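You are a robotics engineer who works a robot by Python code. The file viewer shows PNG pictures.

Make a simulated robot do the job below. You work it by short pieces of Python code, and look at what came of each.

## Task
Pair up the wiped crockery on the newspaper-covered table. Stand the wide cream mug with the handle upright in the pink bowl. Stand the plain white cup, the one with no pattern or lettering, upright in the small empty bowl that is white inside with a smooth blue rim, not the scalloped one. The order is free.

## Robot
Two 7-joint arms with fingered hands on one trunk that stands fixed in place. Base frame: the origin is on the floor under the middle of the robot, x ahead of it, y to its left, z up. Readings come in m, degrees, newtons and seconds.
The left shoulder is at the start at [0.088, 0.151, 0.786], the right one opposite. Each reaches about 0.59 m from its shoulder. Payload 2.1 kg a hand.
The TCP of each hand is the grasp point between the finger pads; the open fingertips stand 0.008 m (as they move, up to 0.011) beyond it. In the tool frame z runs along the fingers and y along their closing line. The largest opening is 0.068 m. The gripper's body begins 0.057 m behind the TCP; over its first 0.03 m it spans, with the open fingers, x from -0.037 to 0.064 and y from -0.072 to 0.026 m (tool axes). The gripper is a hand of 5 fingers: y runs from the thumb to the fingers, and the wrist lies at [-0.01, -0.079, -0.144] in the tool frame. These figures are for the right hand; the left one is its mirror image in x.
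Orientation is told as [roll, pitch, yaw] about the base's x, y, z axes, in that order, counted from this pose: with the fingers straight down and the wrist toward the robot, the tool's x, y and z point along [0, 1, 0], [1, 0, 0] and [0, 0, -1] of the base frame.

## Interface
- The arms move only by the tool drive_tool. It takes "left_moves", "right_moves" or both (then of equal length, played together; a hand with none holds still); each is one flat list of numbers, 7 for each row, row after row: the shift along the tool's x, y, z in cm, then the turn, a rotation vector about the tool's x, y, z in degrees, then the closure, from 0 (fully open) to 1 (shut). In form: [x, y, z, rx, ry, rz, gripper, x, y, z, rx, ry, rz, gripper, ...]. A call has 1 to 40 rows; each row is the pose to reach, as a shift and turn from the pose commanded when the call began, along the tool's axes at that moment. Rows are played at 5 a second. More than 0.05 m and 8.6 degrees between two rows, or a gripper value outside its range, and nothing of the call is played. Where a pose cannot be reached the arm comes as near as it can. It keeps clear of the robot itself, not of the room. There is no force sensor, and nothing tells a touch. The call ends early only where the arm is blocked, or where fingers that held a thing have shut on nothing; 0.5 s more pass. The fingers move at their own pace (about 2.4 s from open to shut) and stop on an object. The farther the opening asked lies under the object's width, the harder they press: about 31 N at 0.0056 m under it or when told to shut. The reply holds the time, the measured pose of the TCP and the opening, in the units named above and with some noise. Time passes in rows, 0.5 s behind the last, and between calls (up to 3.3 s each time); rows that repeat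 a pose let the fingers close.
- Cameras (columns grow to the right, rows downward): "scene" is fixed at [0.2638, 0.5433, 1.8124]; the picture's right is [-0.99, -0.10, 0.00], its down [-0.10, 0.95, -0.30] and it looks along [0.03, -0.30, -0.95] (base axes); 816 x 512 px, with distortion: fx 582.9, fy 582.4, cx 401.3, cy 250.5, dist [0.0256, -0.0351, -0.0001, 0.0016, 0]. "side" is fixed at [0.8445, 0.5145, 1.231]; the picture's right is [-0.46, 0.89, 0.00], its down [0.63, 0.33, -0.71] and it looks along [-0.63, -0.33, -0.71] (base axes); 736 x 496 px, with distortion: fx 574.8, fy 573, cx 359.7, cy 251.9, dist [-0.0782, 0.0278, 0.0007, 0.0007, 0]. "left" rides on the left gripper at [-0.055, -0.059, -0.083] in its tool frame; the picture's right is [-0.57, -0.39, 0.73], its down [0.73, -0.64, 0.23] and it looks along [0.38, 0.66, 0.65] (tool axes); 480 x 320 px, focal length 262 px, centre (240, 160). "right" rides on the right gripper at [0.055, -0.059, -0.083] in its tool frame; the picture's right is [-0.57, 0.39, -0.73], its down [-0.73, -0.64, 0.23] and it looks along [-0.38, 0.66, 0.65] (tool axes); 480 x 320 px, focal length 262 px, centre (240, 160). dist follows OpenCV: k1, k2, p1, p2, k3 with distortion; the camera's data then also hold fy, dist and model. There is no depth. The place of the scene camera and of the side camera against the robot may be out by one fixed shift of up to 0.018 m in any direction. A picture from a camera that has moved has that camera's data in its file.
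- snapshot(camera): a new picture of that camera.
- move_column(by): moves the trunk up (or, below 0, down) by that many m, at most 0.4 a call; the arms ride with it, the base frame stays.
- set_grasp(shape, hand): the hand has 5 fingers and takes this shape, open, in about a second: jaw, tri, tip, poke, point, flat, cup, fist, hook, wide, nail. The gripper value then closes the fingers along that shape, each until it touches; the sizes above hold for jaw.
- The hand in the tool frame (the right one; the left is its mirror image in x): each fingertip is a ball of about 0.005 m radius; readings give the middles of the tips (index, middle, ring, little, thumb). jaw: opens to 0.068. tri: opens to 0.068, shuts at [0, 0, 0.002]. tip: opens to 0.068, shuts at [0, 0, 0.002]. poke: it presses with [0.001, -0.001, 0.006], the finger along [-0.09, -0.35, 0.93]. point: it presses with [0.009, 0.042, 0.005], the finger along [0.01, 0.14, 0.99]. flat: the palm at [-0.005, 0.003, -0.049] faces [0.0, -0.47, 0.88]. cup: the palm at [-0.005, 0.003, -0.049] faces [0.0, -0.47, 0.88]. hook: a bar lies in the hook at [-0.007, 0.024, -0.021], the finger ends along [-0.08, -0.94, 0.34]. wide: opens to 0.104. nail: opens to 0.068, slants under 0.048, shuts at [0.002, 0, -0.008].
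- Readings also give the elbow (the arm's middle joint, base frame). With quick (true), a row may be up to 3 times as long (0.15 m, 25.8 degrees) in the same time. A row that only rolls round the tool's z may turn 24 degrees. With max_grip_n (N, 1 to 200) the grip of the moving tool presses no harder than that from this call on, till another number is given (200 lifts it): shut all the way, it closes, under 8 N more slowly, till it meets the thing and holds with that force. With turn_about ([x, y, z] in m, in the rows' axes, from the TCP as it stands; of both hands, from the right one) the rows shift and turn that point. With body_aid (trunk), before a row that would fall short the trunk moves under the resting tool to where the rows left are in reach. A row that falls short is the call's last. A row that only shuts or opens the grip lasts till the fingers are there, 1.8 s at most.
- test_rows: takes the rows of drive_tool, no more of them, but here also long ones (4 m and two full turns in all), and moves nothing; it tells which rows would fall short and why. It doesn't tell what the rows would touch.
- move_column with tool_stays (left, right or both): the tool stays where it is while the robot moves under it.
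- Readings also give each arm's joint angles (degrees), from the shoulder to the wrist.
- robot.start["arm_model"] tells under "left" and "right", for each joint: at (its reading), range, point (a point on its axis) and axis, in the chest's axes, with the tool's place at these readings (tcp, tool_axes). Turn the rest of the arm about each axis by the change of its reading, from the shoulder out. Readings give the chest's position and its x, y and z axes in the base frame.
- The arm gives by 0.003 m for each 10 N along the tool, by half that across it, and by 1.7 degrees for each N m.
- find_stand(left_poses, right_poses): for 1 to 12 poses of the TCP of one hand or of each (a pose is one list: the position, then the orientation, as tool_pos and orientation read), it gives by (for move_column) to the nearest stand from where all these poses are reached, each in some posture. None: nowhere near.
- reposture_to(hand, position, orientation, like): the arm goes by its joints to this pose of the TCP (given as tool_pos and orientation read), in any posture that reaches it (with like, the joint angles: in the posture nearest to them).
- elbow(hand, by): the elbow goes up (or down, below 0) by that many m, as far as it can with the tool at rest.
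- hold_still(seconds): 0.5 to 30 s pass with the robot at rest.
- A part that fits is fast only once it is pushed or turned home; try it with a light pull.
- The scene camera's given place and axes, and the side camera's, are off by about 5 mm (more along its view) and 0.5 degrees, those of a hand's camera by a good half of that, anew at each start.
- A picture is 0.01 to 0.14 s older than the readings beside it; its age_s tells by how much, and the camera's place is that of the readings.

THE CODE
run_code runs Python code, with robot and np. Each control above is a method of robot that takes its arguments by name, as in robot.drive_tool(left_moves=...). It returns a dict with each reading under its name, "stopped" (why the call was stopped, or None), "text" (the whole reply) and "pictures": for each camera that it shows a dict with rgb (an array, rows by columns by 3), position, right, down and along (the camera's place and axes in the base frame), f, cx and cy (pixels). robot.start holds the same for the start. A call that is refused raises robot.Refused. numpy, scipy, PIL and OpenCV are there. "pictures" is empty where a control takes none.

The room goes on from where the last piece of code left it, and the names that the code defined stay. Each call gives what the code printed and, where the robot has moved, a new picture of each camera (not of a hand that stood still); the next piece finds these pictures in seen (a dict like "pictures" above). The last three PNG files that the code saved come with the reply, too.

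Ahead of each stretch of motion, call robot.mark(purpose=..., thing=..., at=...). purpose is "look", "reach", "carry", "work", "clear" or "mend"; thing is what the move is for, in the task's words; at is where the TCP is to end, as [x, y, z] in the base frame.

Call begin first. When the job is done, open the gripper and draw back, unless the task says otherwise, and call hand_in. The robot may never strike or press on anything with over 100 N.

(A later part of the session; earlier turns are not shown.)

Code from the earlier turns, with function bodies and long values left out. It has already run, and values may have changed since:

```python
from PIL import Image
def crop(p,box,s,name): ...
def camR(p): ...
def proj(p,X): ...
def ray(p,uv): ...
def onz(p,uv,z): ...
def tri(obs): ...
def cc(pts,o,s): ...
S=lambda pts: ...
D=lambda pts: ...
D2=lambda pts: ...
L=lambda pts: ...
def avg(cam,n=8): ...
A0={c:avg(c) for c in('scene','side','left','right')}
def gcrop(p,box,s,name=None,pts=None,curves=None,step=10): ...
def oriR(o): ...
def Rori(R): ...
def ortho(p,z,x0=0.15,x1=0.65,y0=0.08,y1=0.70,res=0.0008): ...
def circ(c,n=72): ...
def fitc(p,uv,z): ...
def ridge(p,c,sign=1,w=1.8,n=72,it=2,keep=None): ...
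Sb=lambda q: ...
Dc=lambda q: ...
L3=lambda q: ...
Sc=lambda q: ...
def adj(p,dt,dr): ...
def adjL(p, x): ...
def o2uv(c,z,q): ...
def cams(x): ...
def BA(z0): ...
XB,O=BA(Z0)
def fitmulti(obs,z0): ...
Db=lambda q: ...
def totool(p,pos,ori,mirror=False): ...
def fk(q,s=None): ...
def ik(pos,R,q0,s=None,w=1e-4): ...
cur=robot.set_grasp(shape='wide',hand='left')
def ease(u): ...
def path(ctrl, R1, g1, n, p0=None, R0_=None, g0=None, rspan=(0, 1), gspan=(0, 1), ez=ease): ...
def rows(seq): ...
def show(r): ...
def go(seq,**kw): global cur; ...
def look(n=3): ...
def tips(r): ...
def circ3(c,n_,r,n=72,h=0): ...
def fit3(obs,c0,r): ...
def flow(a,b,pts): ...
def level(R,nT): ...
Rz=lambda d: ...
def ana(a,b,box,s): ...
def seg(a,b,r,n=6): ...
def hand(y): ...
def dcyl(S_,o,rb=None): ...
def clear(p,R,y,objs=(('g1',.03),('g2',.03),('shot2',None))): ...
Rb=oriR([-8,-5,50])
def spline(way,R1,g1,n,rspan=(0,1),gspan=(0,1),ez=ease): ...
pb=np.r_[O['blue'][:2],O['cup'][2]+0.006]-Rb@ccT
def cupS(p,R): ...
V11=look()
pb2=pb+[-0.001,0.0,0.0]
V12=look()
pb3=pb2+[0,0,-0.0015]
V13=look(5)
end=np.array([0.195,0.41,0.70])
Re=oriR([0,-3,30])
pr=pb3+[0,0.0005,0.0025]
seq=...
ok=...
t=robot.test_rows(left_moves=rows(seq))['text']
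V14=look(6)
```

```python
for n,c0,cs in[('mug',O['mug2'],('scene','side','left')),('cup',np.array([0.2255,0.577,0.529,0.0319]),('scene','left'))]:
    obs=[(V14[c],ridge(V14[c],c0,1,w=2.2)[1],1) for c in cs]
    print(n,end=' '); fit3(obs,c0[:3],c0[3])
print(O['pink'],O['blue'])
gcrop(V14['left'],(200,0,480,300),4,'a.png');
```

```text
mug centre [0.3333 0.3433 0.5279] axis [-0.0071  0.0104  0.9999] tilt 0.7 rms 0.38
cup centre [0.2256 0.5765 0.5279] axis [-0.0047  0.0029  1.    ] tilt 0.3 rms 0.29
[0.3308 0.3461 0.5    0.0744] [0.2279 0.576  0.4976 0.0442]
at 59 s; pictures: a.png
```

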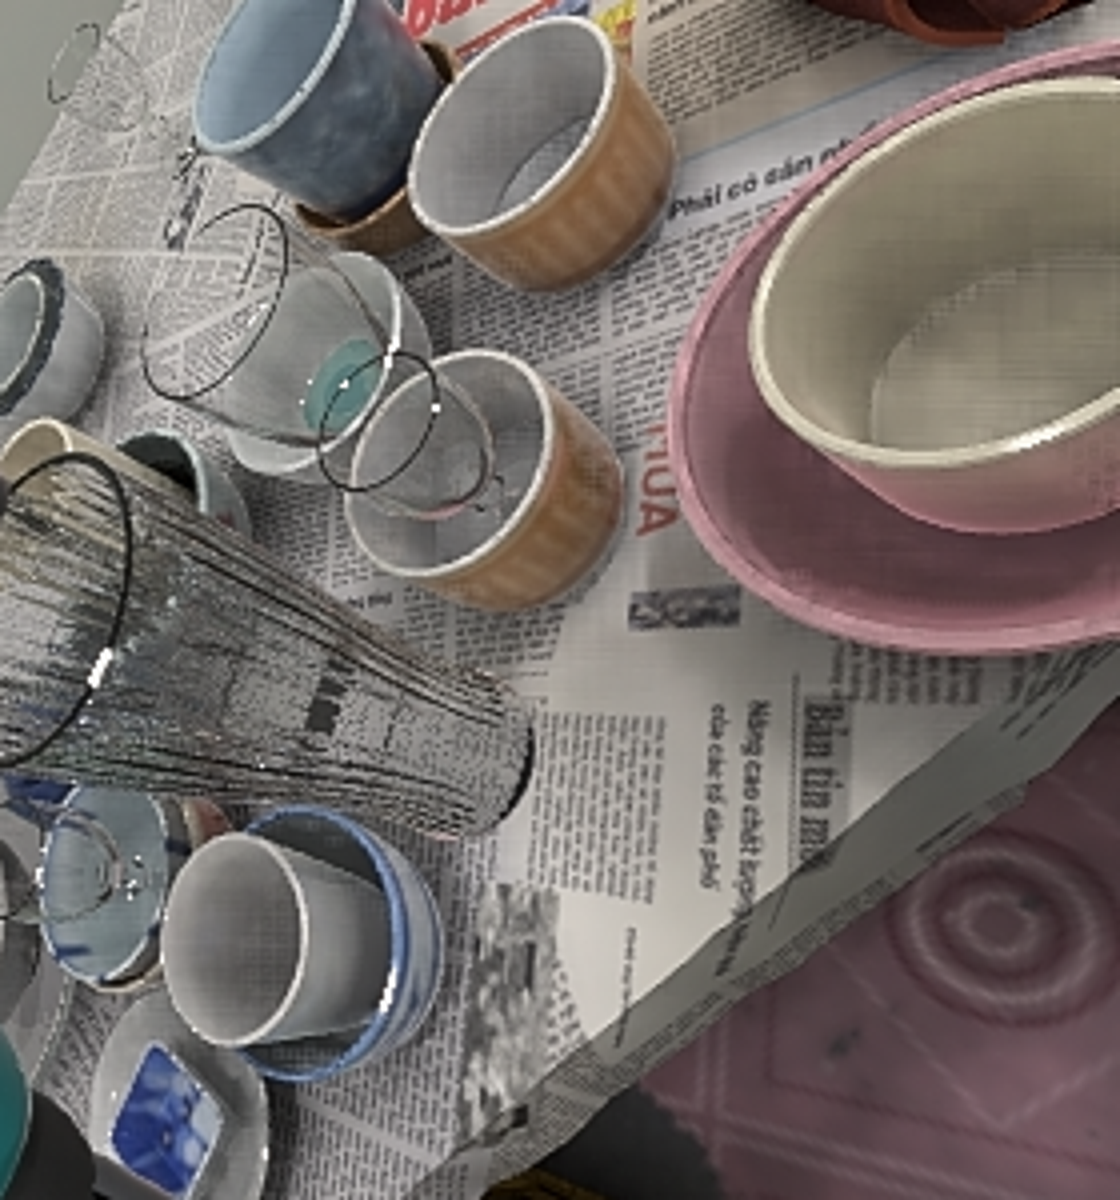

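Request:
hand_in()

```text
Handed in.
```

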